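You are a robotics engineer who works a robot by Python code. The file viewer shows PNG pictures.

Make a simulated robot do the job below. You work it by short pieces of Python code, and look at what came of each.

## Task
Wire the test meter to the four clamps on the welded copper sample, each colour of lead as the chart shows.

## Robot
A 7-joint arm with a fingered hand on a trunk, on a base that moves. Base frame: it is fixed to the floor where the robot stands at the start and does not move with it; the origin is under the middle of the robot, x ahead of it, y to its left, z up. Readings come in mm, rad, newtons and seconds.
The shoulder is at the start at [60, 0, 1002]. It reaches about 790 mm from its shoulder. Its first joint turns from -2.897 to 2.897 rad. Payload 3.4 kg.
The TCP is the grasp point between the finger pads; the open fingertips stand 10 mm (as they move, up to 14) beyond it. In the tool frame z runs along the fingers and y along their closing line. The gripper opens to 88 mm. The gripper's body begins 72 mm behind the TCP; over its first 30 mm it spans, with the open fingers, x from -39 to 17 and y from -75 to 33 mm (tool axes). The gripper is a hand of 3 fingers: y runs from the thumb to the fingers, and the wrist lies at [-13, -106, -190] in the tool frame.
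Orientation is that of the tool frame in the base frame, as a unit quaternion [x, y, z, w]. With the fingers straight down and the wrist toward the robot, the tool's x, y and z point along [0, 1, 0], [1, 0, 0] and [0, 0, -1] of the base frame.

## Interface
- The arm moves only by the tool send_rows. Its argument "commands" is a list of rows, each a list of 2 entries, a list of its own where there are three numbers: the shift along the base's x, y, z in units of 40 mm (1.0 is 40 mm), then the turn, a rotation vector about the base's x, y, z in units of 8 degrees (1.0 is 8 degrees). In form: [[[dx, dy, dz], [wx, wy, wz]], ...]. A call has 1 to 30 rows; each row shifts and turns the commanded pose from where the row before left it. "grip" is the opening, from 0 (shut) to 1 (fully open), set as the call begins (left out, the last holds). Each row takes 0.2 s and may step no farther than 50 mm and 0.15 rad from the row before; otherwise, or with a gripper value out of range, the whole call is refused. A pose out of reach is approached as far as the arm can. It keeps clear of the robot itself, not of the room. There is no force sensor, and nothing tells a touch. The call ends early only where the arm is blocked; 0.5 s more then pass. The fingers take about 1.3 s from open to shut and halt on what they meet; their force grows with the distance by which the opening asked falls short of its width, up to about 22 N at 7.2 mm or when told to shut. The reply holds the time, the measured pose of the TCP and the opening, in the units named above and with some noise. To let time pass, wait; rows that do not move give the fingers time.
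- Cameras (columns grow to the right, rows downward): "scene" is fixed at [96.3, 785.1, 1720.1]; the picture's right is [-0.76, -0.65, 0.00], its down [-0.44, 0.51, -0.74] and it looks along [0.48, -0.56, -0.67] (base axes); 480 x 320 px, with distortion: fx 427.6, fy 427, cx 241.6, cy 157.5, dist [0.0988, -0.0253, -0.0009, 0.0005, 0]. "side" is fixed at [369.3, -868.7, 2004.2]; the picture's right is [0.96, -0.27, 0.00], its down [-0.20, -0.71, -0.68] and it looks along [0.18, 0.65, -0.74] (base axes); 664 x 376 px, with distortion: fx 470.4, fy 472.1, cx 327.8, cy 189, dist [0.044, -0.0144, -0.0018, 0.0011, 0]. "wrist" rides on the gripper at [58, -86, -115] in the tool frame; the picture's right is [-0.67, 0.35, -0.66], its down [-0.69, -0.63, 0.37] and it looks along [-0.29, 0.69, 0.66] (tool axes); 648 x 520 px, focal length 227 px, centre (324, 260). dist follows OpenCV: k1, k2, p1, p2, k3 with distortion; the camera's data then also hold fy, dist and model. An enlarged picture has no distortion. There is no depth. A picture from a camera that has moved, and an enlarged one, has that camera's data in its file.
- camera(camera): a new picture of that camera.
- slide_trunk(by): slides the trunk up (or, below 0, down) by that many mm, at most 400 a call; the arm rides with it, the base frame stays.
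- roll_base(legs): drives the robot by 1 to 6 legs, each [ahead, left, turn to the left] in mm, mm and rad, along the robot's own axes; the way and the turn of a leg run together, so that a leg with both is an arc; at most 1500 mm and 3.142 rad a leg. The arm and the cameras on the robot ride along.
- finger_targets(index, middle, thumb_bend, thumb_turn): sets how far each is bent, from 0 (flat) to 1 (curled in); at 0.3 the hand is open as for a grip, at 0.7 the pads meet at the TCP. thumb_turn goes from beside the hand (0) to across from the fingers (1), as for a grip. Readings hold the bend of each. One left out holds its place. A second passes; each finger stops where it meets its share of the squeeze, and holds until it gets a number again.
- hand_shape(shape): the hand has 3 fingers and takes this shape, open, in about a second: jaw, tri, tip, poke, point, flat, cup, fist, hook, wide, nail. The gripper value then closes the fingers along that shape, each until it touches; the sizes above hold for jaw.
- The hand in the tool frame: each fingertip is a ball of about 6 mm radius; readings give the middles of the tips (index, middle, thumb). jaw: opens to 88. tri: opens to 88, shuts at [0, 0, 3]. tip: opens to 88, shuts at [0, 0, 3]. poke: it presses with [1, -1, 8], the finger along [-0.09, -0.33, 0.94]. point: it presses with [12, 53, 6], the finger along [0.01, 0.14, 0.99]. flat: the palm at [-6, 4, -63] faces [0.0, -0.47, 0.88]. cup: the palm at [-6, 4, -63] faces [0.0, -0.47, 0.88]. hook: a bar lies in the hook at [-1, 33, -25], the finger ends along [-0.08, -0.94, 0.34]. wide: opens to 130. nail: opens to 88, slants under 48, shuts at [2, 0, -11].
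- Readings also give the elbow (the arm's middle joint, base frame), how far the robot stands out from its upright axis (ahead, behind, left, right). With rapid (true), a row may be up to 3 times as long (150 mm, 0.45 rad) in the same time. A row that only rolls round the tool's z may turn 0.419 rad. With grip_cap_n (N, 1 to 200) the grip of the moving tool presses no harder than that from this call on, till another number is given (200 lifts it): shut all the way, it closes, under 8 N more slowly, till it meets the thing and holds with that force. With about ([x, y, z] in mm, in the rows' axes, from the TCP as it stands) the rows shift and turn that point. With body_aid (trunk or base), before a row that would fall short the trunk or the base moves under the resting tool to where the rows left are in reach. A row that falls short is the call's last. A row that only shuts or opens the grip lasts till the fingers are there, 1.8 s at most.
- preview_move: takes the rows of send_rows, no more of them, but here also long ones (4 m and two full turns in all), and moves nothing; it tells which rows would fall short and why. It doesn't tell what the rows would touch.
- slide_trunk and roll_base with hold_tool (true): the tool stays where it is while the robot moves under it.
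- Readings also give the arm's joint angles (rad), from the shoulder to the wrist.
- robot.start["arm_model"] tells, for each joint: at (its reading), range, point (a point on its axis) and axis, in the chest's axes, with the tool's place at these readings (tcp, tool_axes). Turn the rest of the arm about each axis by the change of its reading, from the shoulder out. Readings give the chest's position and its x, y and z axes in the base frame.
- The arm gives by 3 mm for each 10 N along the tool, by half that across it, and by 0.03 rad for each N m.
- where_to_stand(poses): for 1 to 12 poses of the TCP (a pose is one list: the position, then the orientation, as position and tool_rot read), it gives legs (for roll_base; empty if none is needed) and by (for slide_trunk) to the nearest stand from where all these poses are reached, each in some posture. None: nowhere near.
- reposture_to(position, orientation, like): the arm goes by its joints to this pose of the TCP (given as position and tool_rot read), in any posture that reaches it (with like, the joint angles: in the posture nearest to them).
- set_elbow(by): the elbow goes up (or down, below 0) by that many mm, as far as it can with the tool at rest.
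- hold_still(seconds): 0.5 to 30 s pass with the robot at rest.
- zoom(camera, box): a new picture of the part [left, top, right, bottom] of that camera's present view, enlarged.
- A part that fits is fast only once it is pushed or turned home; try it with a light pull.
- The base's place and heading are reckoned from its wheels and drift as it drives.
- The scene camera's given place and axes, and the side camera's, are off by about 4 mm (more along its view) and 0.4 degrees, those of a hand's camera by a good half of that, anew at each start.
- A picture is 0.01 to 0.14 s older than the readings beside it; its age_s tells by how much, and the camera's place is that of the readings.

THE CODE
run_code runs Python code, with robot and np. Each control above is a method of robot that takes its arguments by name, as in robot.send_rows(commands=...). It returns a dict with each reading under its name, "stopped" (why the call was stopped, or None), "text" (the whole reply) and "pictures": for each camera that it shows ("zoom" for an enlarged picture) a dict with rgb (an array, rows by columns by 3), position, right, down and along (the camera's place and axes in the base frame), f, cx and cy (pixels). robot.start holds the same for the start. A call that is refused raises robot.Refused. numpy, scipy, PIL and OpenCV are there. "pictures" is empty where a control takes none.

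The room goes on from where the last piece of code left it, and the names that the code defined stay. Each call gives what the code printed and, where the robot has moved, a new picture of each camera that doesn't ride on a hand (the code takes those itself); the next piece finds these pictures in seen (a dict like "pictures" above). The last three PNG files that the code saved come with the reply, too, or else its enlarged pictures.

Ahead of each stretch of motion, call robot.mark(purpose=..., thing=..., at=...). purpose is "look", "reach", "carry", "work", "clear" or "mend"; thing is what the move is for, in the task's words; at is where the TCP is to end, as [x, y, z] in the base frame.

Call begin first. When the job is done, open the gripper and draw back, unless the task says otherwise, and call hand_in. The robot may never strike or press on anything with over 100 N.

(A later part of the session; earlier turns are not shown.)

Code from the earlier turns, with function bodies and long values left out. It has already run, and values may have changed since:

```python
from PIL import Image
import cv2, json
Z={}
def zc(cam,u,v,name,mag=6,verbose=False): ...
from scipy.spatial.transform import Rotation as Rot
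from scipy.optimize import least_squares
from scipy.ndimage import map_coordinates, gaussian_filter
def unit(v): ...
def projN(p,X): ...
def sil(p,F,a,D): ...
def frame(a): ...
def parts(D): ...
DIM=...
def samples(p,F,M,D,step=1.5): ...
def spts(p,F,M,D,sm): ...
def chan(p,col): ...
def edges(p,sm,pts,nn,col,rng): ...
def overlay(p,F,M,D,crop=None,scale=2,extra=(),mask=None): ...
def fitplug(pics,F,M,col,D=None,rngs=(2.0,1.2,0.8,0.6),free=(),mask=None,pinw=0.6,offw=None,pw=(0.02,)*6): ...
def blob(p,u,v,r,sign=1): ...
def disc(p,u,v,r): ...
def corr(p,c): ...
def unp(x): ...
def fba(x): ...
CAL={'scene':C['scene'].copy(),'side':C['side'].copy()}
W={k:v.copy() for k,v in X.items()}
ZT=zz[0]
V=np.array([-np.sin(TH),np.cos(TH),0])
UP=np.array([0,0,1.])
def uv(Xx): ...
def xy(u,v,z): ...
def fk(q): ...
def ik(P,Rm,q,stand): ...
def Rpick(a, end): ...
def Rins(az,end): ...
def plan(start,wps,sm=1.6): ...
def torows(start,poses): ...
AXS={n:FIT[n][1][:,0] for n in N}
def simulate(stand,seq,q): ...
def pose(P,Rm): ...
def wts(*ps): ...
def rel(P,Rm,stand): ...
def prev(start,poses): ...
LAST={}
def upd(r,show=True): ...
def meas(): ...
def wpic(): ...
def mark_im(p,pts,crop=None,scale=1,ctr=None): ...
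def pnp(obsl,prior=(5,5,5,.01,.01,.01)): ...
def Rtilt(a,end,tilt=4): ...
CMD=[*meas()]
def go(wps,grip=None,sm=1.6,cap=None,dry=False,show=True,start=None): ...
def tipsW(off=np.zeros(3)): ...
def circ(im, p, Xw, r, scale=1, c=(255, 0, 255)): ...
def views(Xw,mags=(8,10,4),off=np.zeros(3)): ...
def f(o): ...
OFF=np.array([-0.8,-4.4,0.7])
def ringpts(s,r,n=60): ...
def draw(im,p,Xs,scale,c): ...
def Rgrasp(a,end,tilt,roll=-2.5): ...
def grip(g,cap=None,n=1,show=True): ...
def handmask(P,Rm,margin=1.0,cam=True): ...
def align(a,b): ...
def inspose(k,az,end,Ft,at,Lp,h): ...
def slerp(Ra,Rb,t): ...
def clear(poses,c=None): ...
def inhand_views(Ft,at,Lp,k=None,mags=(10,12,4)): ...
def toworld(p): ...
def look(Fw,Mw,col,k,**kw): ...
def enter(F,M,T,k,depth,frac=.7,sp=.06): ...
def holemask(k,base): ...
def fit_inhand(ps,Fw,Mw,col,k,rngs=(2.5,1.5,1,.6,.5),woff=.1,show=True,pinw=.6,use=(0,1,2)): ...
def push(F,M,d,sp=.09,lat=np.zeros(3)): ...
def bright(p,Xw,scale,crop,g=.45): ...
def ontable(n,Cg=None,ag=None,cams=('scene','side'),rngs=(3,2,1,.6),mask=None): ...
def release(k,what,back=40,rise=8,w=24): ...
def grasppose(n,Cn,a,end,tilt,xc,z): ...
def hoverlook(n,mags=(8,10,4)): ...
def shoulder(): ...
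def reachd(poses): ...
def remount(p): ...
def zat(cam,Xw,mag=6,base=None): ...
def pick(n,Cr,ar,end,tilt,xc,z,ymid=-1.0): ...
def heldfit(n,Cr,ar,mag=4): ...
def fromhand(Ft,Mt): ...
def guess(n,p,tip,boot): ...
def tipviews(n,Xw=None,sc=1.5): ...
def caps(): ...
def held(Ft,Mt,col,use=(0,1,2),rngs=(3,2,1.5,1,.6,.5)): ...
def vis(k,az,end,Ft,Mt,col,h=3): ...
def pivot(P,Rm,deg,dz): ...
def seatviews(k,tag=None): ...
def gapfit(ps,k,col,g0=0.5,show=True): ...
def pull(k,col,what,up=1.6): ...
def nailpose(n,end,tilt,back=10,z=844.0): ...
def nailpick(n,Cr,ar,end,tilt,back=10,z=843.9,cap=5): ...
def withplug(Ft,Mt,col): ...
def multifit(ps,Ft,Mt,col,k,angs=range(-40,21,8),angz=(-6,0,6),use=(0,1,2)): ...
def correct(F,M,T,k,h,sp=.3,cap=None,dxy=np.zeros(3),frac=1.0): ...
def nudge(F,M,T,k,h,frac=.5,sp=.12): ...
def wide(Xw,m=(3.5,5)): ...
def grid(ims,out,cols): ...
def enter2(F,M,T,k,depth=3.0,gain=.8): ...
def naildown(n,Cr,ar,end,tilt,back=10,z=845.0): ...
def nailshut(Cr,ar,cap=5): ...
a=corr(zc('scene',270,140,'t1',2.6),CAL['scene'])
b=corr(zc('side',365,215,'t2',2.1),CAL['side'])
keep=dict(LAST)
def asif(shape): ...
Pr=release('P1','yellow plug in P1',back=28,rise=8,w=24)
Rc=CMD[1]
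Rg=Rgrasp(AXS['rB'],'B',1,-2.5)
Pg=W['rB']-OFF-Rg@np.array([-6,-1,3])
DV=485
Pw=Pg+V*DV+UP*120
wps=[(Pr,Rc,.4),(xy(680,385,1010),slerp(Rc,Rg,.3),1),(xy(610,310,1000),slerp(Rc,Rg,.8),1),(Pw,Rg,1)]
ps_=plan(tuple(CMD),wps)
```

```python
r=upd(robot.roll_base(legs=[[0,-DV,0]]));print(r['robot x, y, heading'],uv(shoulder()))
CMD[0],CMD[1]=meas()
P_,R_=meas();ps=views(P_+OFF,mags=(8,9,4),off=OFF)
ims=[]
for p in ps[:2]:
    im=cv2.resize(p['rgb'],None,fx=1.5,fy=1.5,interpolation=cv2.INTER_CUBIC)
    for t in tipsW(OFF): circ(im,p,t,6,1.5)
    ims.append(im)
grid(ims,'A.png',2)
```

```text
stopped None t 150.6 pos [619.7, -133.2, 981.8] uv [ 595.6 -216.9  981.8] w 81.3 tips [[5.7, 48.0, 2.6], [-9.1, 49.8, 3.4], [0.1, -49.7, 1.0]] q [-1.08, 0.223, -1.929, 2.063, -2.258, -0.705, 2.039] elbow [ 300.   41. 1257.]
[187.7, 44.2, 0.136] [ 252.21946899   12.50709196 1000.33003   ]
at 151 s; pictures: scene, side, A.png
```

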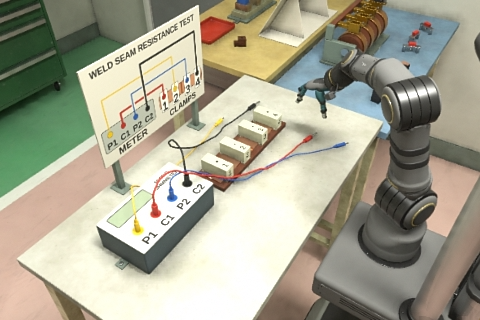

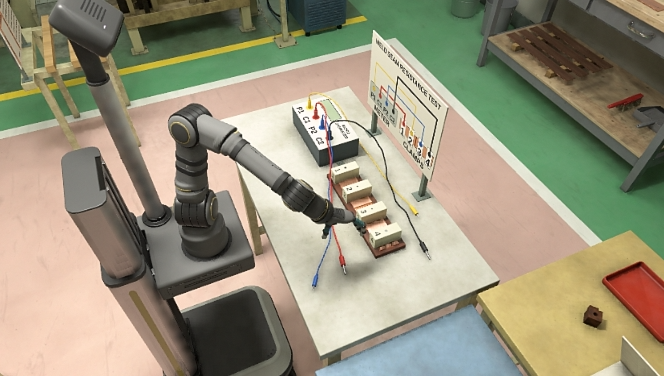

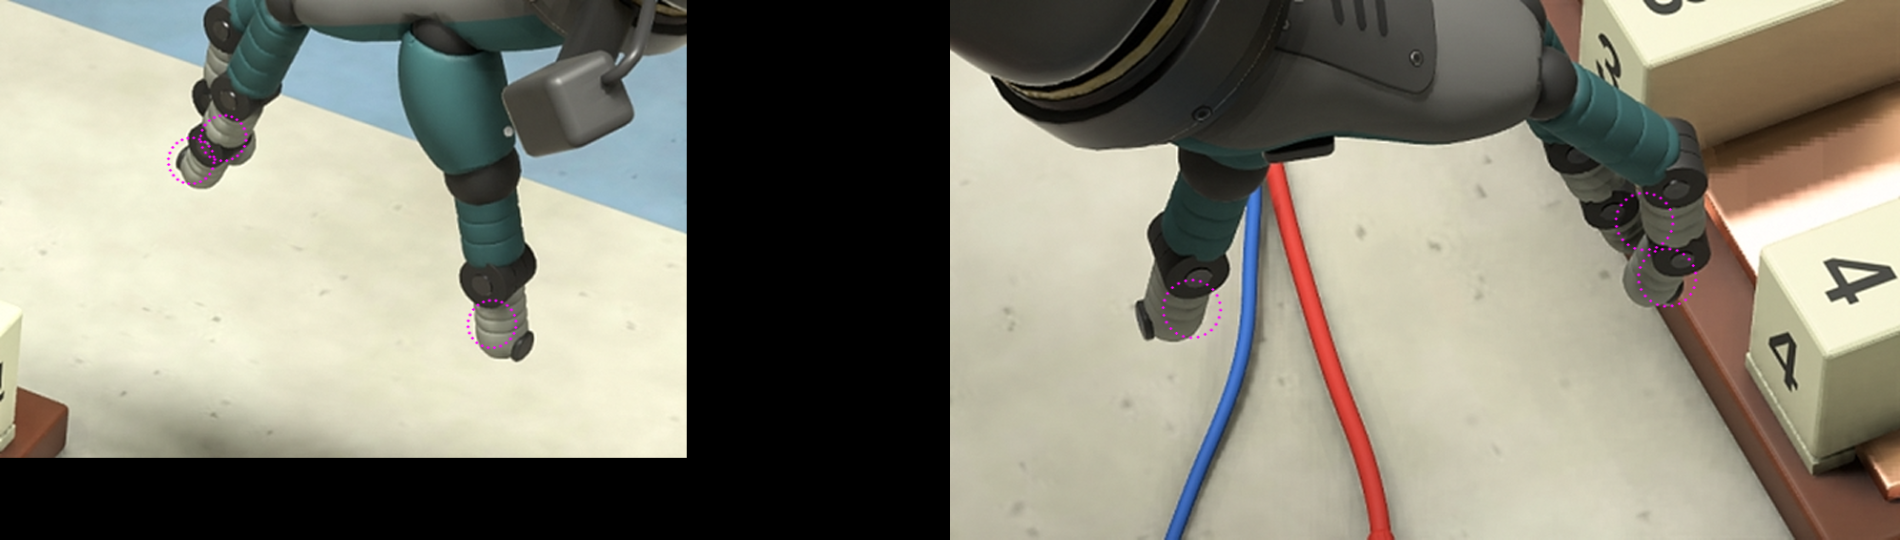

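```python
tw=tipsW(OFF);s_=1.5*1900/1992
def f(o):
    return np.r_[((projN(ps[0],tw[[2,0]]+o)-projN(ps[0],tw[[2,0]]))-np.array([[9,8],[9,6]])/s_).ravel(),((projN(ps[1],tw[[2,1]]+o)-projN(ps[1],tw[[2,1]]))-np.array([[-17,4],[-16,2]])/s_).ravel(),o[2]*2]
so=least_squares(f,np.zeros(3));print(so.x,so.fun.round(1));OFF=OFF+so.x*[1,1,.5];print(OFF)
Rg=Rgrasp(AXS['rB'],'B',1,-2.5);Pg=W['rB']-OFF-Rg@np.array([-6,-1,3]);Pg[2]=860
if go([(Pg+UP*60,Rg,.5),(Pg+UP*22,Rg,.4)],grip=26/88): Cr,ar=hoverlook('rB')
```

```text
[-3.37464643  0.52723146 -0.3504949 ] [ 0.7 -0.5  0.1  0.5  0.6 -1.  -0.1  0.4 -0.7]
[-4.17464643 -3.87276854  0.52475255]
stopped None t 155.1 pos [621.4, -132.9, 880.1] uv [ 597.3 -216.9  880.1] w 24.9 tips [[4.9, 17.6, 3.2], [-8.7, 19.3, 3.3], [0.0, -19.6, 3.5]] q [-1.421, -0.243, -2.105, 2.201, -2.679, -0.215, 2.204] elbow [ 268.  -68. 1252.]
7 rows; meas-cmd [ 0.5  1.7 -1.9] [ 2. -1. -0.]
rB wrist sees shift [-0.5  0.8 -0. ] axis [-0.237 -0.972  0.002] rms 0.03
at 155 s; pictures: scene, side, A.png
```

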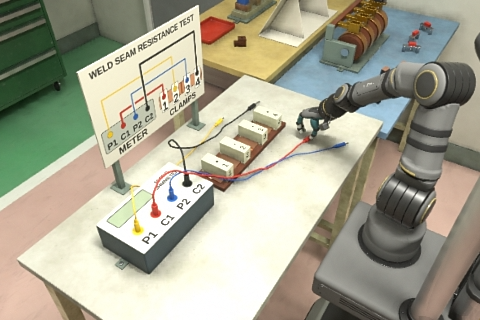

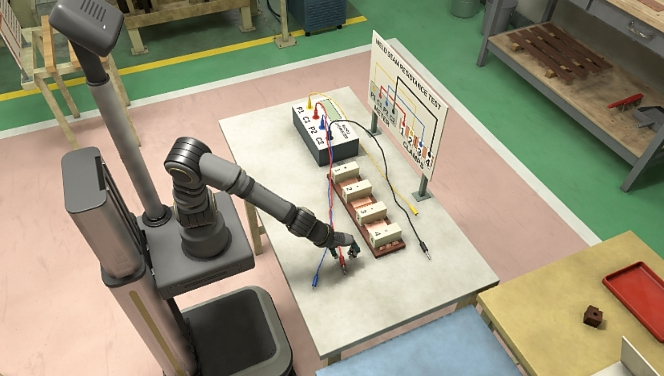

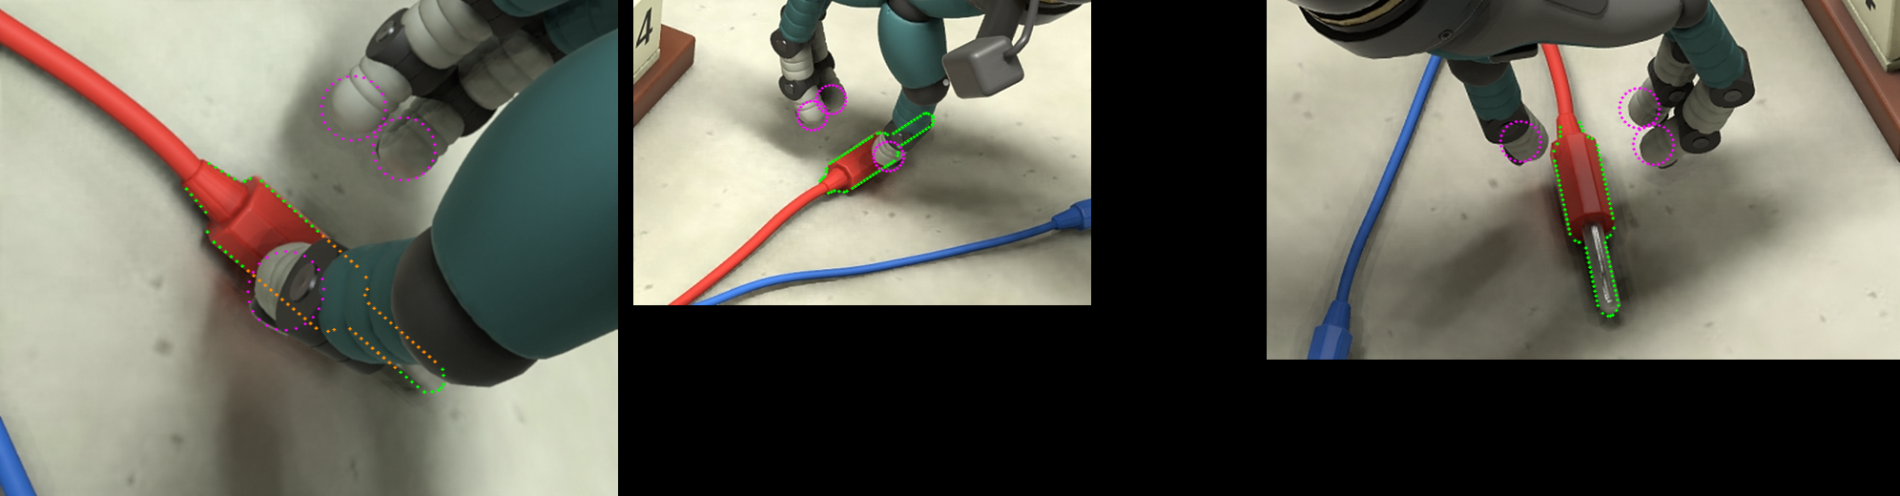

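```python
Ft=np.array([-21,-1,3.3]);at=unit([-1,0,.02])
Pi,Ri=inspose('1',30,'B',Ft,at,29,10);print(uv(Pi))
def carryB(Pg,Rg,Pi,Ri,mid):
    return [(Pg+UP*22,Rg,.25),(Pg+xy(0,15,90),slerp(Rg,Ri,.1),.7),(mid,slerp(Rg,Ri,.65),.9),(Pi+xy(-25,-5,22),Ri,.9),(Pi,Ri,.35)]
wps=carryB(Pg,Rg,Pi,Ri,xy(630,-30,1000))[1:]+[(Pi-UP*44,Ri,1)]
ps_=plan(tuple(CMD),wps);print(reachd(ps_),clear(ps_));go(wps,dry=True)
```

```text
[735.53911734  65.1725378  973.00941497]
[323. 325. 326. 317. 303. 287. 270. 253. 236. 219. 206. 201. 204. 212.
 227. 244. 258. 270. 279. 282.] {'1': [250, 261, 258, 243, 223, 204, 183, 164, 147, 132, 118, 102, 87, 78, 71, 65, 56, 42, 13, 1], '2': [179, 179, 175, 162, 144, 128, 114, 103, 96, 90, 86, 80, 73, 71, 68, 62, 52, 37, 11, 3]}
20 rows; would fall short: row 10, 11, 12, 13, 14, 15 (row 10: joint 4 at its end (1 is at the shoulder); short by 19.0 mm and 0.105 rad; another posture of the arm reaches the last pose; with body_aid the robot looks for a place from which the rows are in reach)
fingertips at the last pose, as now bent (base frame): [[733.0, 155.0, 933.0], [734.0, 154.0, 919.0], [709.0, 185.0, 928.0]]
at 155 s; pictures: scene, side
```

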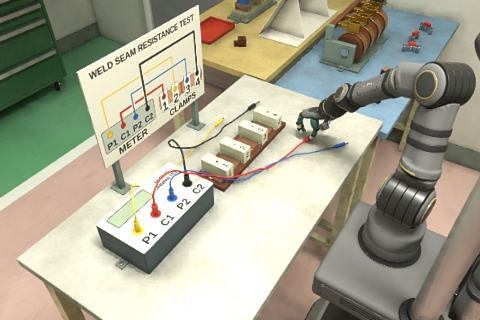

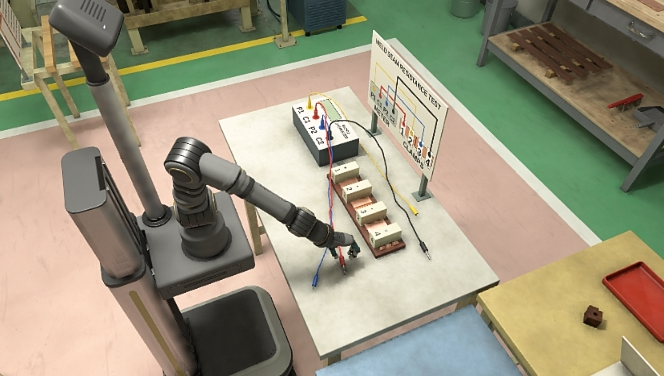

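```python
def carryB(Pg,Rg,Pi,Ri,mid,fr=.5):
    return [(Pg+UP*22,Rg,.25),(Pg+xy(12,15,95),slerp(Rg,Ri,.08),.7),(mid,slerp(Rg,Ri,fr),.9),(Pi+xy(-12,-5,25),Ri,.9),(Pi,Ri,.35)]
wps=carryB(Pg,Rg,Pi,Ri,xy(675,-40,1020))[1:]+[(Pi-UP*44,Ri,1)]
ps_=plan(tuple(CMD),wps);print(reachd(ps_));go(wps,dry=True)
# a look at which joint angles a smooth solution would need
stand=(LAST['chest position'][0],LAST['chest position'][1],0.137,LAST['chest position'][2]);q=np.array(LAST['joint angles'])
for P,Rm in ps_[::3]+ps_[-1:]:
    q,e,pts=ik(P,Rm,q,stand);print(q.round(2),round(e,3),uv(pts[3]).round(0))
```

```text
[324. 329. 336. 333. 323. 313. 302. 292. 282. 271. 259. 250. 245. 243.
 246. 254. 263. 271. 279. 282.]
20 rows; every row is in reach
fingertips at the last pose, as now bent (base frame): [[733.0, 155.0, 933.0], [734.0, 155.0, 919.0], [710.0, 185.0, 928.0]]
[-1.35 -0.21 -2.04  2.2  -2.63 -0.25  2.18] 0.0 [ 267.  -60. 1252.]
[-1.07  0.21 -1.87  2.16 -2.   -0.67  1.99] 0.0 [ 302.   37. 1258.]
[-1.38  0.42 -2.08  2.29 -1.58 -0.79  2.13] 0.0 [ 299.   99. 1245.]
[-1.61  0.54 -2.08  2.42 -1.13 -0.75  2.22] 0.0 [ 278.  134. 1234.]
[-1.58  0.55 -1.79  2.52 -0.43 -0.79  2.05] 0.0 [ 285.  144. 1228.]
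[-1.45  0.68 -1.36  2.48  0.23 -0.91  2.06] 0.0 [ 306.  178. 1200.]
[-1.24  0.88 -1.05  2.38  0.44 -1.02  2.13] 0.0 [ 349.  206. 1153.]
[-1.21  0.93 -1.01  2.37  0.47 -1.04  2.14] 0.0 [ 356.  210. 1143.]
at 155 s; pictures: scene, side
```

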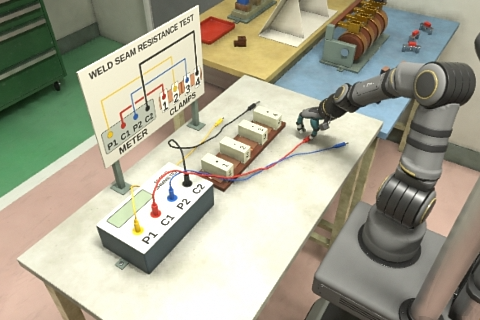

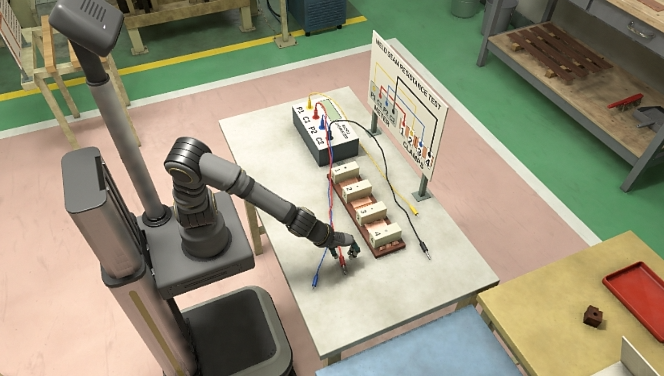

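```python
Cr=(Cr+W['rB']-OFF)/2;ar=unit(ar+AXS['rB'])
pick('rB',Cr,ar,'B',1,-6,860.4)
def jawviews(n):
    P_,R_=meas();ps=views(W[n],mags=(14,16,4),off=OFF);ims=[]
    for i,p in enumerate(ps):
        o=OFF*(i<2);s=1.5 if i<2 else 1
        im=cv2.resize(p['rgb'],None,fx=s,fy=s,interpolation=cv2.INTER_CUBIC)
        for t in tipsW(o): circ(im,p,t,6,s)
        ims.append(im[:,max(0,im.shape[1]//2-310):im.shape[1]//2+310])
    grid(ims,'A.png',3);print('plug centre in tool',(R_.T@(W[n]-OFF-P_)).round(1));return ps
ps=jawviews('rB')
```

```text
stopped None t 156.4 pos [619.4, -133.0, 861.1] uv [ 595.3 -216.7  861.1] w 24.6 tips [[4.6, 18.7, 3.3], [-8.7, 19.3, 3.3], [0.0, -19.6, 3.5]] q [-1.503, -0.295, -2.199, 2.215, -2.578, -0.162, 2.061] elbow [ 273.  -78. 1247.]
4 rows; meas-cmd [-0.8  2.2  0.7] [ 1. -1.  1.]
tip heights [7.  7.2 5.1]
plug centre in tool [-7.4  0.5  4. ]
at 156 s; pictures: scene, side, A.png
```

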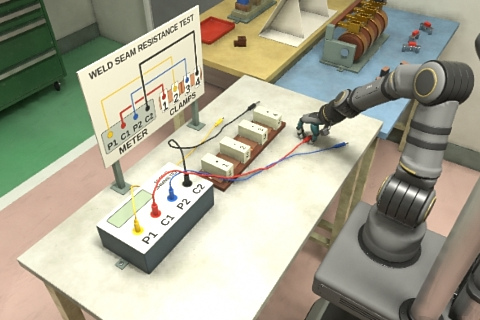

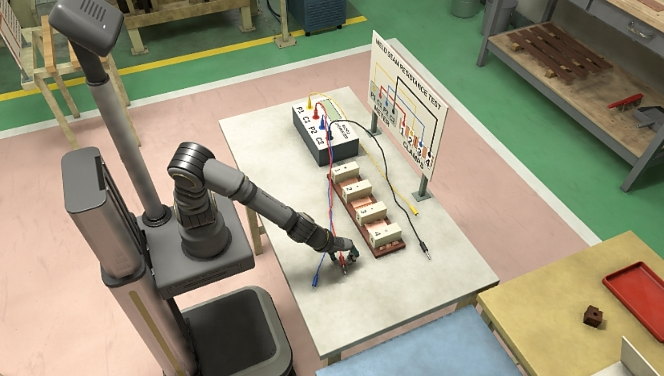

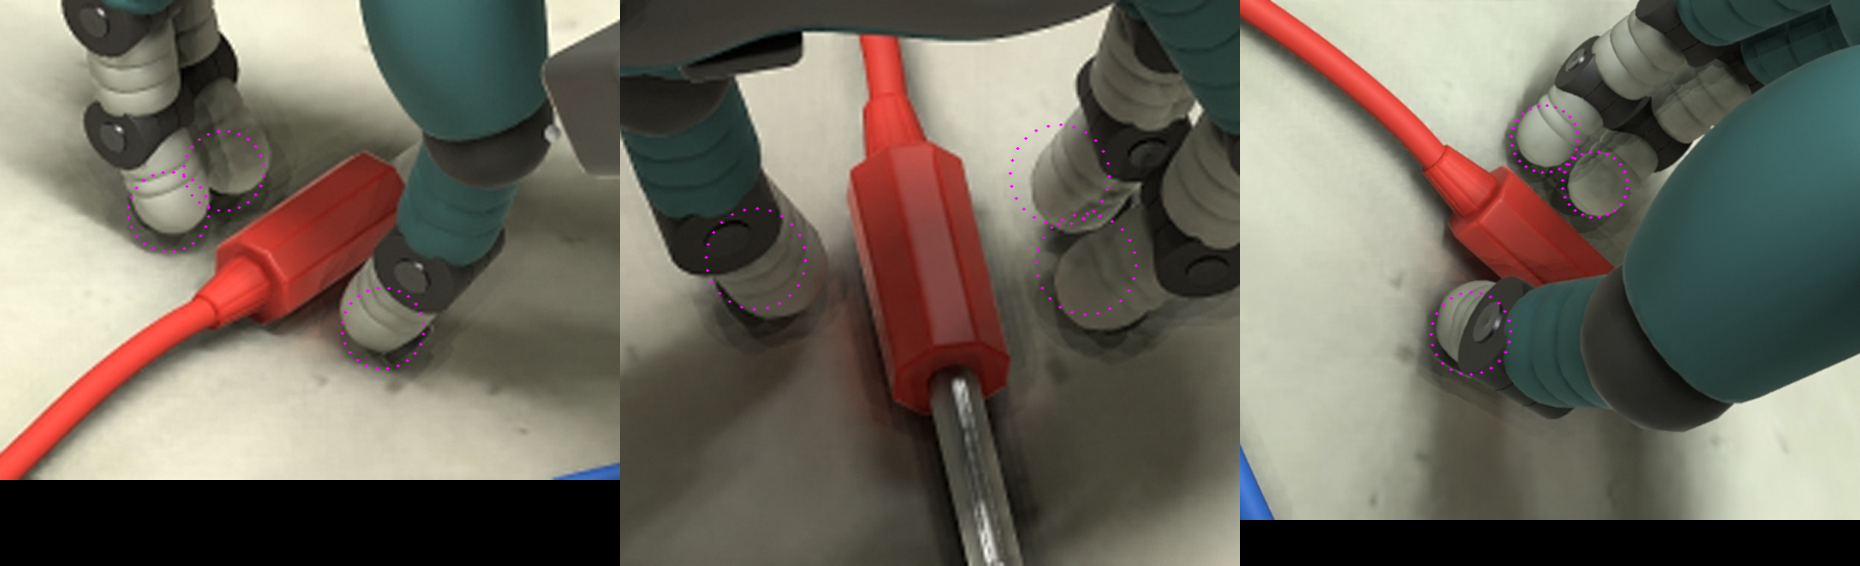

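```python
go([(CMD[0]-UP*1.2,CMD[1]@Rot.from_euler('x',np.radians(1)).as_matrix(),.15)],sm=.3)
grip(0.0,cap=16);print(LAST['bend'],'tip heights',(tipsW(OFF)[:,2]-ZT).round(1))
P_,R_=meas();Mw=np.array(frame(AXS['rB'])).T;Ft=R_.T@(W['rB']+UP*.6+AXS['rB']*15-OFF-P_)+[1.5,0,0];Mt=R_.T@Mw;t=np.array(LAST['fingertips']);Ft[1]=((t[0,1]+t[1,1])/2+t[2,1])/2
Ft,Mt=held(Ft,Mt,'r')
```

```text
stopped None t 157.3 pos [619.5, -133.5, 860.2] uv [ 595.3 -217.2  860.2] w 27.7 tips [[4.6, 18.7, 3.3], [-8.7, 19.3, 3.3], [0.3, -19.4, 1.1]] q [-1.573, -0.278, -2.267, 2.204, -2.604, -0.18, 2.1] elbow [ 278.  -78. 1246.]
2 rows; meas-cmd [-0.7  1.7  1. ] [-4.  3.  4.]
stopped None t 158.2 pos [617.3, -134.2, 861.4] uv [ 593.1 -217.6  861.4] w 9.4 tips [[4.8, 9.3, 3.4], [-9.2, 8.8, 4.1], [0.6, -17.1, 2.5]] q [-1.573, -0.274, -2.267, 2.204, -2.604, -0.185, 2.101] elbow [ 280.  -76. 1247.]
[0.66, 0.67, 0.63, 1.0] tip heights [6.5 6.1 6.9]
in hand [-20.   -2.6   3.7] [-1.    -0.028  0.006] rms 0.08 [[-0.3, -1.1], [0.9, 0.1], [-0.0, 0.0]]
at 158 s; pictures: scene, side, A.png
```

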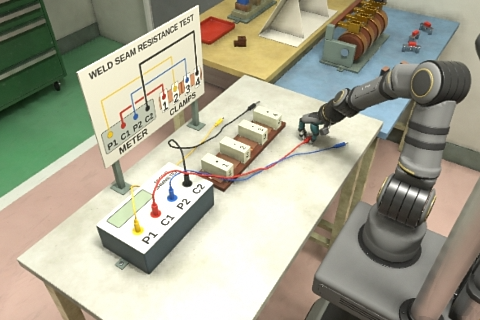

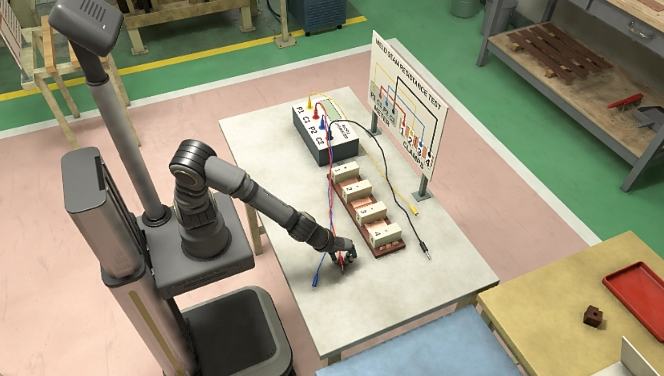

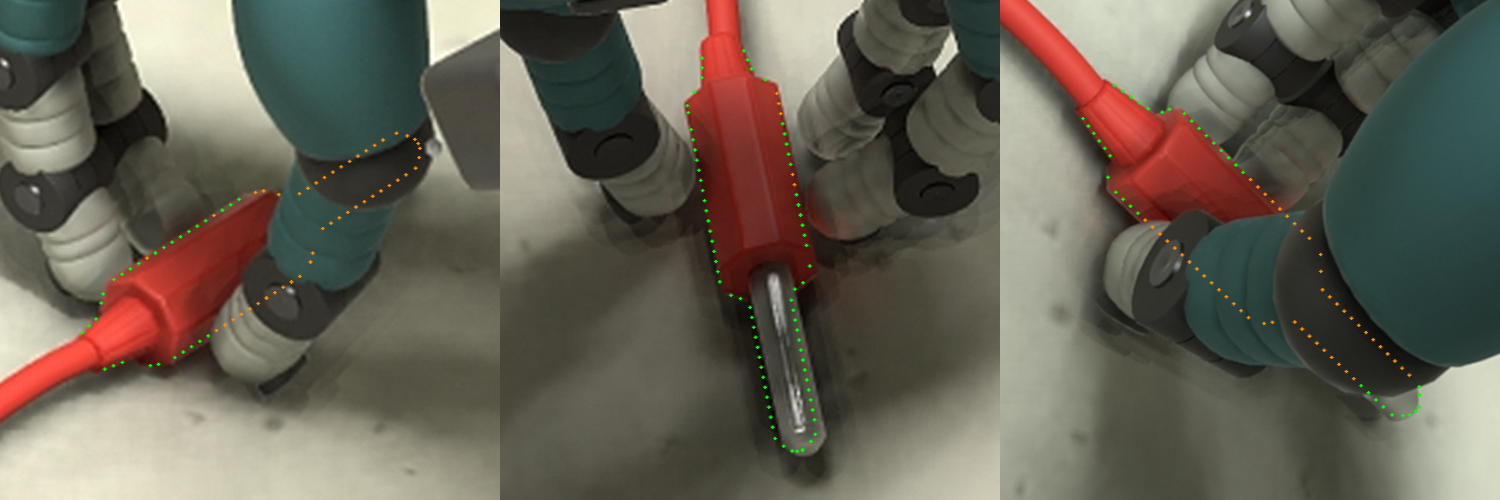

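```python
grip(0.0,cap=20,n=2);print(LAST['bend'],'tip heights',(tipsW(OFF)[:,2]-ZT).round(1))
t=np.array(LAST['fingertips']);Ft[1]=((t[0,1]+t[1,1])/2+t[2,1])/2
Ft,Mt=held(Ft,Mt,'r')
```

```text
stopped None t 159.0 pos [619.4, -133.5, 860.8] uv [ 595.2 -217.2  860.8] w 7.2 tips [[0.5, 7.3, 3.1], [-8.5, 6.2, 2.3], [0.9, -15.1, 3.0]] q [-1.578, -0.276, -2.271, 2.203, -2.606, -0.182, 2.103] elbow [ 280.  -76. 1247.]
[0.7, 0.7, 0.63, 1.0] tip heights [6.3 7.2 5.8]
in hand [-19.3  -5.5   1.4] [-0.99  -0.034  0.134] rms 0.07 [[-0.2, -0.2], [0.7, -0.8], [-0.0, 0.0]]
at 159 s; pictures: scene, side, A.png
```

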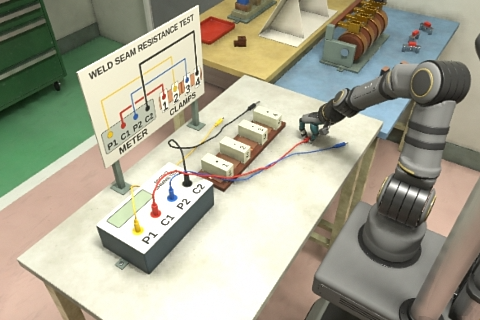

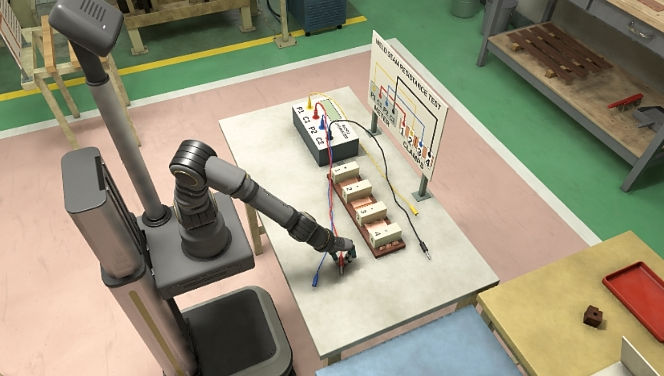

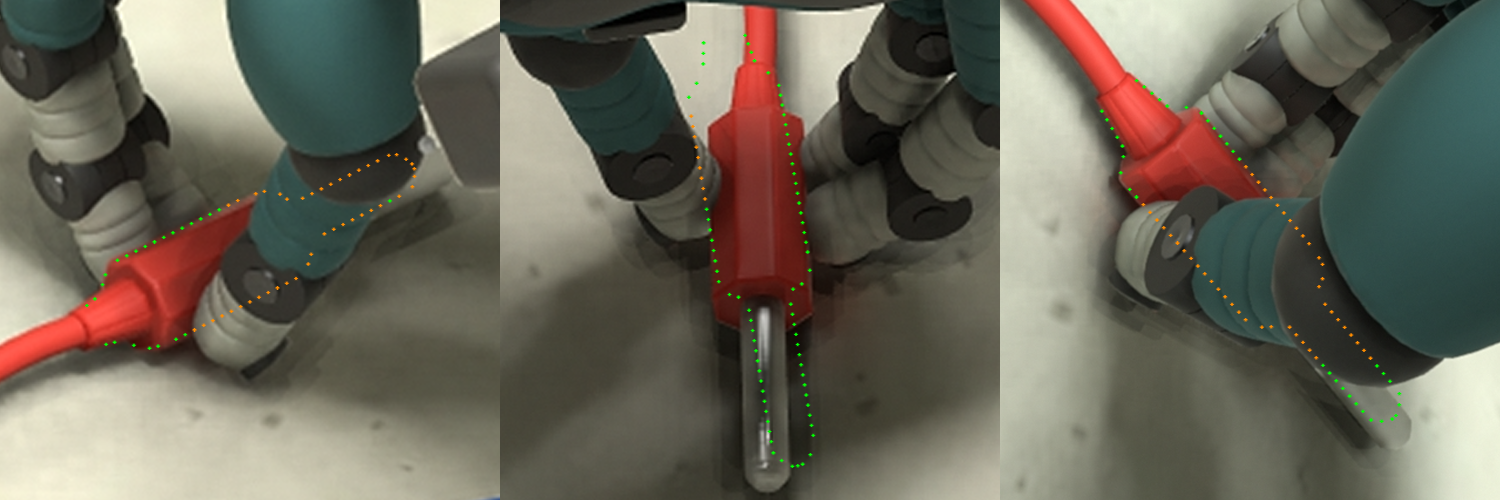

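```python
at=unit([-1,-.14,.02]);Mt=align(Mt[:,0],at)@Mt;Ft=np.array([-21,-6.8,3.5])
Pi,Ri=inspose('1',28,'B',Ft,at,29,10)
robot.mark(purpose='carry',thing="red lead's plug to clamp 1",at=list(map(float,Pi-UP*39)))
go([(CMD[0]+UP*24,CMD[1],.22)],sm=.6)
Ft,Mt=held(Ft,Mt,'r',rngs=(4,3,2,1.5,1,.6,.5))
```

```text
stopped None t 160.3 pos [619.8, -133.9, 882.6] uv [ 595.6 -217.6  882.6] w 5.9 tips [[2.7, 6.9, 3.3], [-8.6, 7.0, 2.8], [0.2, -14.1, 2.7]] q [-1.539, -0.199, -2.243, 2.192, -2.571, -0.26, 2.108] elbow [ 280.  -59. 1255.]
4 rows; meas-cmd [-0.4  1.3 -0.6] [-5.  1.  4.]
in hand [-21.   -3.9   2.8] [-0.995 -0.104 -0.009] rms 0.07 [[1.5, 0.3], [-0.8, 1.2], [0.0, -0.0]]
at 160 s; pictures: scene, side, A.png
```

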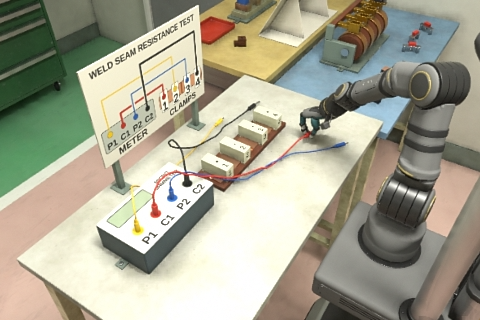

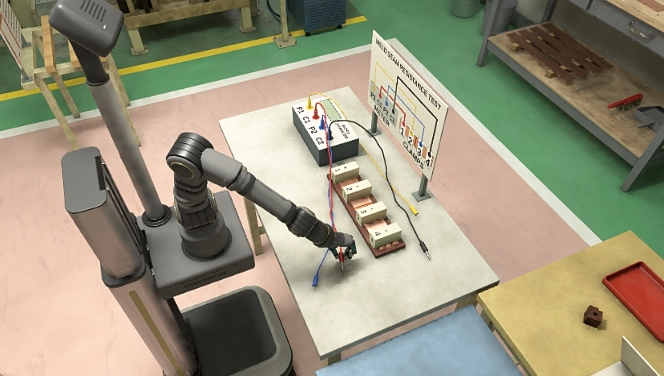

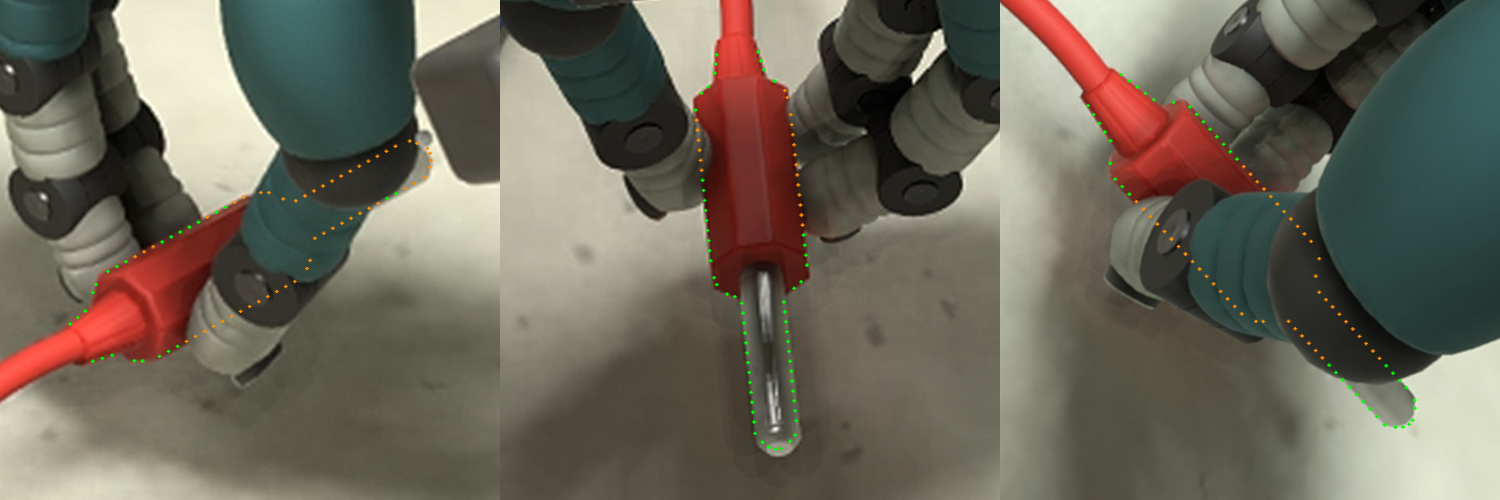

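```python
at=unit(Mt[:,0]+[0,0,-.015]);Mt2=align(Mt[:,0],at)@Mt
Pi,Ri=inspose('1',30,'B',Ft,at,29,10);Pg,Rg=CMD[0]-UP*24,CMD[1]
wps=carryB(Pg,Rg,Pi,Ri,xy(678,-40,1020))[1:]
ps_=plan(tuple(CMD),wps);print(reachd(ps_),clear(ps_,withplug(Ft,Mt,'r')),clear([(Pi-UP*42,Ri)]))
if go(wps):
    print(LAST['bend'])
    F,M,T=look(*fromhand(Ft,Mt2),'r','1',rngs=(4,3,2,1.5,1,.6,.5))
```

```text
[328. 333. 339. 335. 324. 313. 301. 291. 280. 268. 257. 248. 243. 243.
 248. 258. 268. 276. 279.] {'1': 10} {'table': 9, '1': [3], '2': [2]}
stopped None t 164.8 pos [718.6, 165.8, 971.8] uv [734.5  65.7 971.8] w 5.8 tips [[2.7, 6.9, 3.3], [-9.7, 6.8, 3.6], [-1.2, -13.5, 2.6]] q [-1.094, 0.674, -0.935, 2.391, 0.424, -1.161, 1.857] elbow [ 357.  163. 1191.]
19 rows; meas-cmd [-1.1  1.2 -1.3] [-5.  1.  0.]
[0.69, 0.69, 0.63, 1.0]
tip-hole uv [ 0.27 -3.64  9.63] face [-0.09 -1.74 38.57] lean deg u,v [ 0.7 -3.8] rms 0.06 off [-0.5  2.3] in tool [-20.4  -0.8   2.1] [-0.998 -0.044 -0.042]
at 165 s; pictures: scene, side, A.png
```

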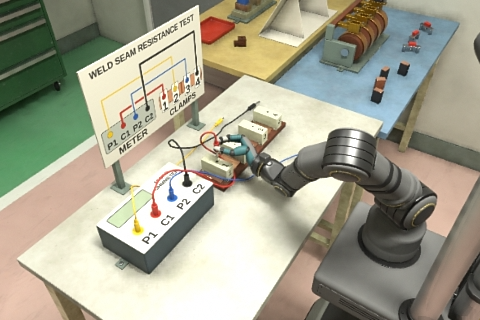

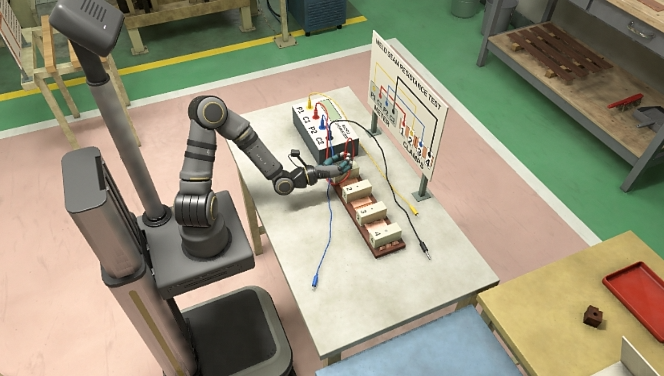

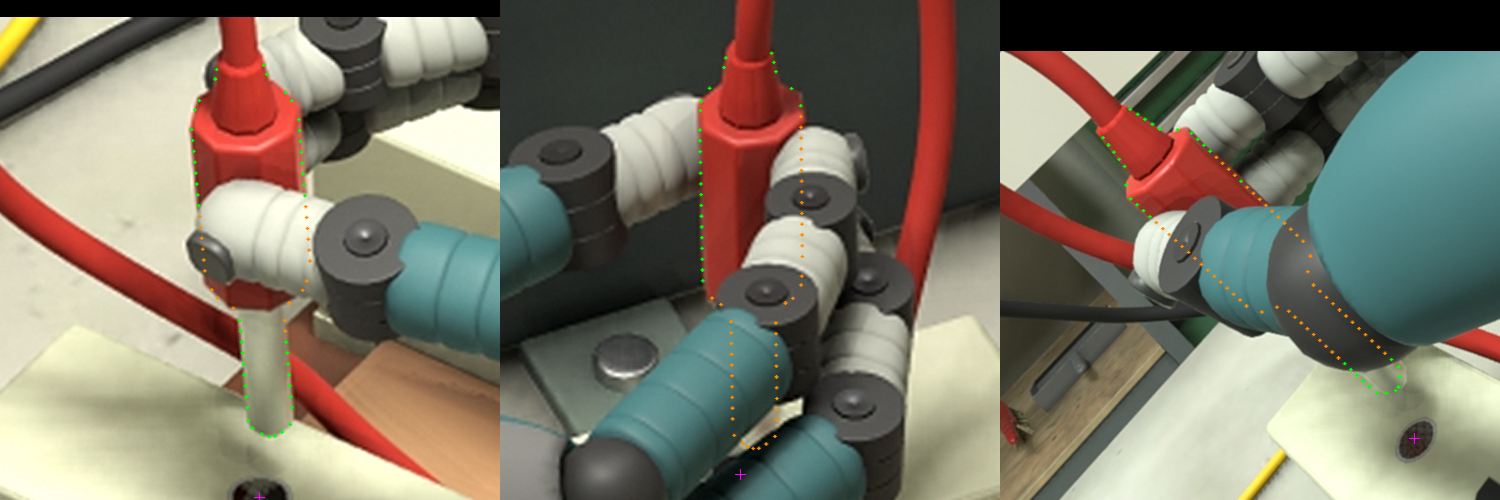

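```python
pp=wide(W['1']+xy(0,-20,30),(4.5,6))
```

```text
at 165 s; pictures: A.png
```

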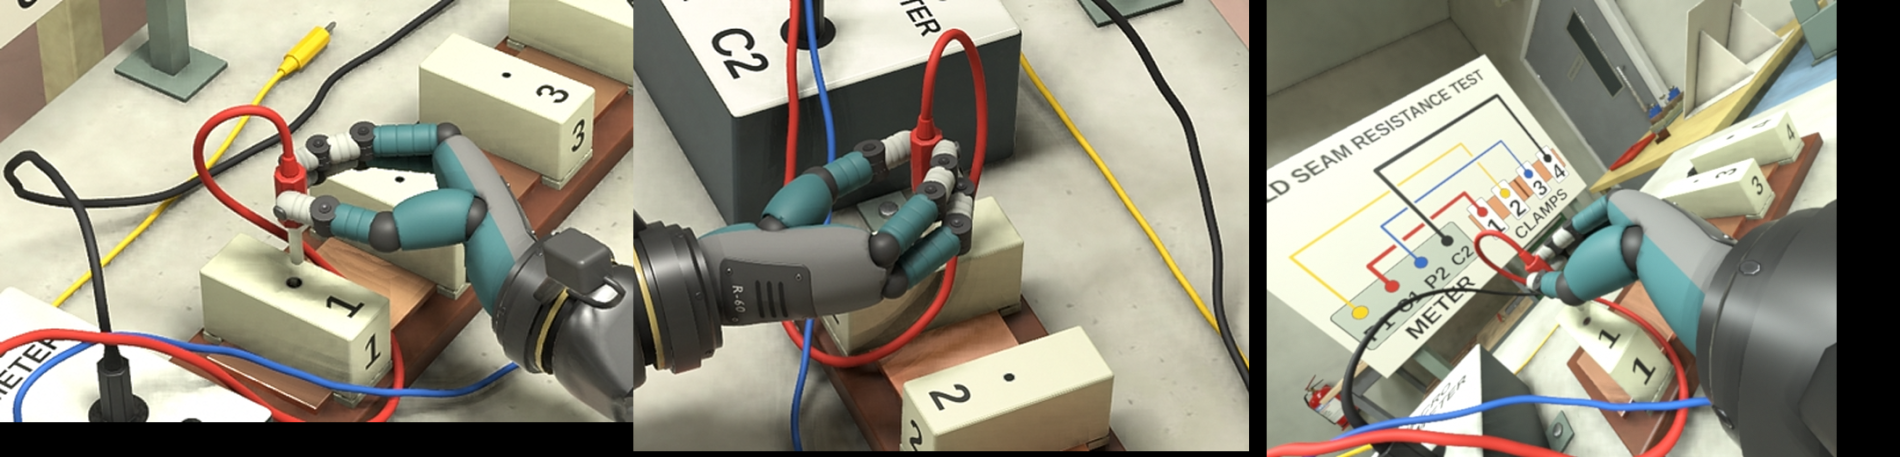

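```python
Fw,Mw=nudge(F,M,T,'1',2.6,frac=.75,sp=.15)
F,M,T=look(Fw,Mw,'r','1')
p=toworld(zat('wrist',W['1']+UP*3-OFF,10));p0=zat('scene',W['1']+UP*3,20)
Z['tipw']=p
grid([np.array(Image.open('A.png')),np.hstack([p['rgb'][60:460,124:524],cv2.resize(p0['rgb'],None,fx=1.25,fy=1.25)])],'A.png',1)
```

```text
stopped None t 165.9 pos [717.9, 168.0, 965.4] uv [734.2  68.  965.4] w 5.5 tips [[2.7, 6.9, 3.3], [-10.5, 7.5, 4.1], [-1.2, -13.5, 2.6]] q [-1.075, 0.681, -0.904, 2.384, 0.435, -1.155, 1.895] elbow [ 359.  161. 1191.]
4 rows; meas-cmd [-1.9  2.2 -0.8] [-7.  4.  1.]
tip-hole uv [1.95 0.24 3.28] face [ 1.1   0.61 32.27] lean deg u,v [ 1.7 -0.7] rms 0.06 off [-1.1  3.4] in tool [-20.4   0.9   3.3] [-0.999 -0.034 -0.015]
at 166 s; pictures: scene, side, A.png
```

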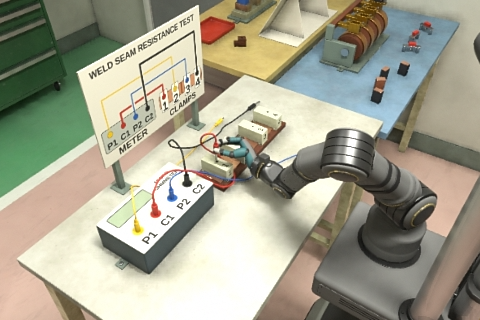

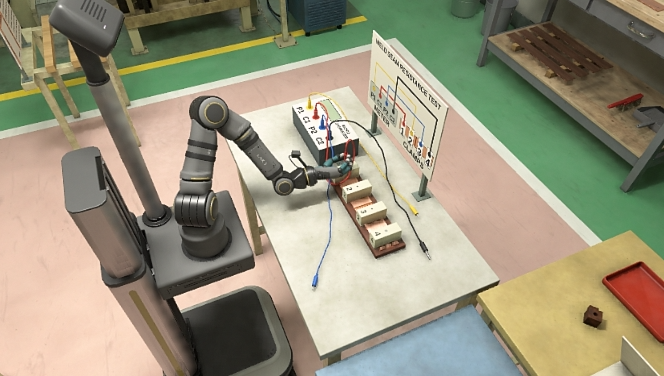

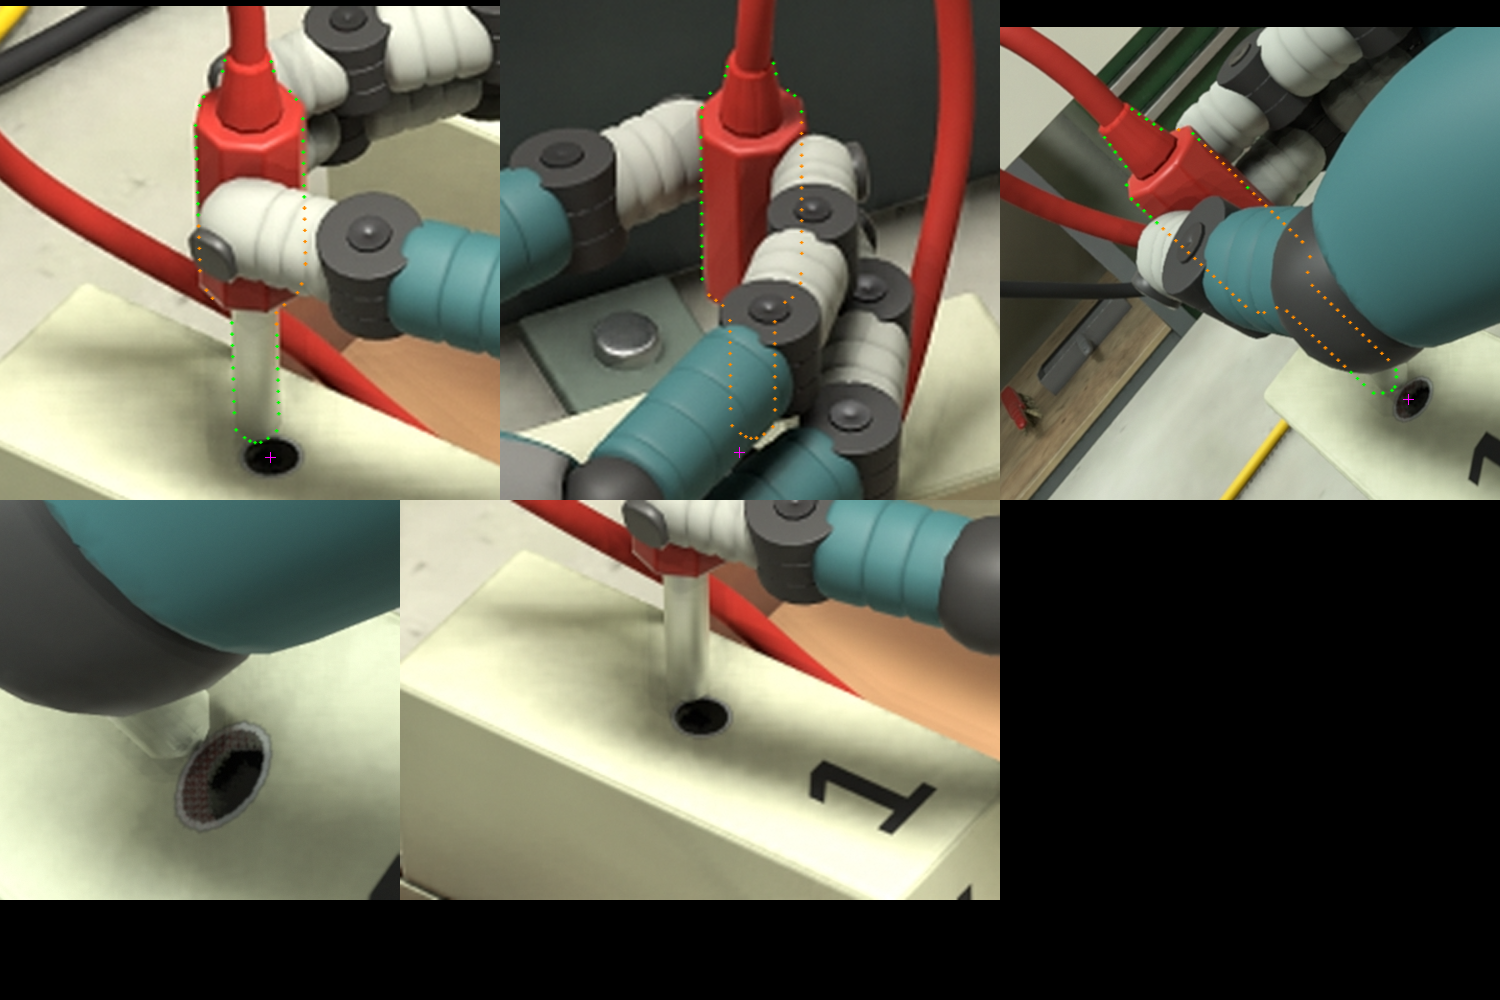

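```python
def reltip(k,*obs):
    def f(d): return np.concatenate([((projN(p,W[k]+d)-projN(p,W[k]))[0]-np.array(px))/(p['f']/((W[k]-p['position'])@p['along'])) for p,px in obs])
    so=least_squares(f,np.zeros(3));print('tip-hole uv',uv(so.x).round(2),so.fun.round(2));return so.x
d=reltip('1',(Z['tipw'],(-33,-37)),(p0,(-15/1.25,-24/1.25)))
print('fit predicts',(projN(Z['tipw'],T)-projN(Z['tipw'],W['1'])).round(0),((projN(p0,T)-projN(p0,W['1']))*1.25).round(0))
```

```text
tip-hole uv [ 2.99 -0.71  2.22] [-0.07 -0.21  0.02  0.24]
fit predicts [[-44. -34.]] [[-13. -21.]]
at 166 s; pictures: none, as the robot has not moved
```

```python
def onhole(p,k,px):
    q=dict(p);d=np.array(px)-projN(p,W[k])[0];q['cx']+=d[0];q['cy']+=d[1];return q
q=onhole(Z['tipw'],'1',(347,337));im=overlay(q,F,M,DIM['thick'],scale=2,extra=[W['1'],T])[400:900,400:900]
im2=overlay(p0,F,M,DIM['thick'],scale=3,extra=[W['1'],T])[200:700,470:970]
grid([im,im2],'A.png',2)
```

```text
at 166 s; pictures: A.png
```

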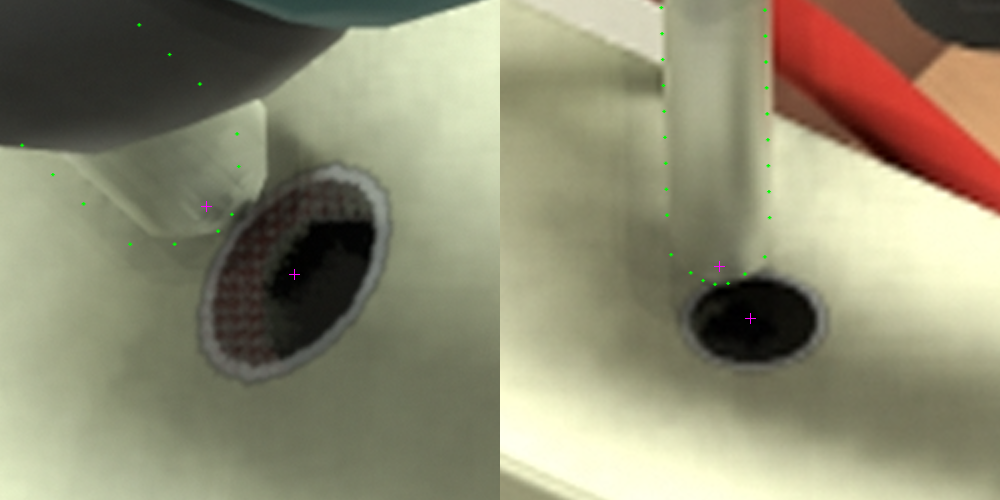

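```python
def shift(F,M,d):
    upd(robot.send_rows(commands=[[list(map(float,d/2/40)),[0,0,0]]]*2));CMD[0]=CMD[0]+d;print('meas-cmd',(meas()[0]-CMD[0]).round(1));return F+d,M
def closeups(F,M,k,col,wrist=True,side=False):
    D=DIM['thick' if col in 'rk' else 'thin'];T=F+M[:,0]*D['Lp'];out=[];ims=[]
    cams=[('scene',20)]+([('side',24)] if side else [])+([('wrist',10)] if wrist else [])
    for cam,mag in cams:
        p=toworld(zat(cam,W[k]+UP*3-OFF,mag)) if cam=='wrist' else zat(cam,W[k]+UP*3,mag)
        ppm=p['f']/((W[k]-p['position'])@p['along']);c=projN(p,W[k])[0]
        if cam=='wrist':
            g=gaussian_filter(p['rgb'].astype(float).mean(2),2);yy,xx=np.mgrid[:g.shape[0],:g.shape[1]];m=((g<85)&(np.hypot(xx-c[0],yy-c[1])<9*ppm)).astype(np.uint8)
            n_,lab,st_,cen=cv2.connectedComponentsWithStats(m);cand=[i for i in range(1,n_) if st_[i,4]>100]
            i=min(cand,key=lambda i:np.linalg.norm(cen[i]-c));cs,_=cv2.findContours((lab==i).astype(np.uint8),cv2.RETR_EXTERNAL,cv2.CHAIN_APPROX_NONE);p=onhole(p,k,cv2.fitEllipse(cs[0])[0])
        else: p=dict(p);p['cx']+=.16*ppm;p['cy']+=.16*ppm
        s=24/ppm;im=overlay(p,F,M,D,scale=s,extra=[W[k],T]);c=(projN(p,W[k]+UP*3)[0]*s).astype(int);im=np.pad(im,((230,230),(230,230),(0,0)));ims.append(im[c[1]:c[1]+460,c[0]:c[0]+460]);out.append(p)
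    grid(ims,'A.png',3);return out
dd=xy(2.7,-.5,2.5)-(T-W['1']);F=F+dd;T=T+dd
F,M=shift(F,M,xy(-2.7,.5,-.7));T=F+M[:,0]*29
cu=closeups(F,M,'1','r')
```

```text
stopped None t 166.6 pos [717.3, 168.1, 965.4] uv [733.6  68.1 965.4] w 5.5 tips [[2.7, 6.9, 3.3], [-10.5, 7.5, 4.1], [-1.2, -13.5, 2.6]] q [-1.077, 0.675, -0.902, 2.391, 0.435, -1.159, 1.895] elbow [ 359.  164. 1192.]
meas-cmd [ 0.3  2.2 -0.1]
at 167 s; pictures: scene, side, A.png
```

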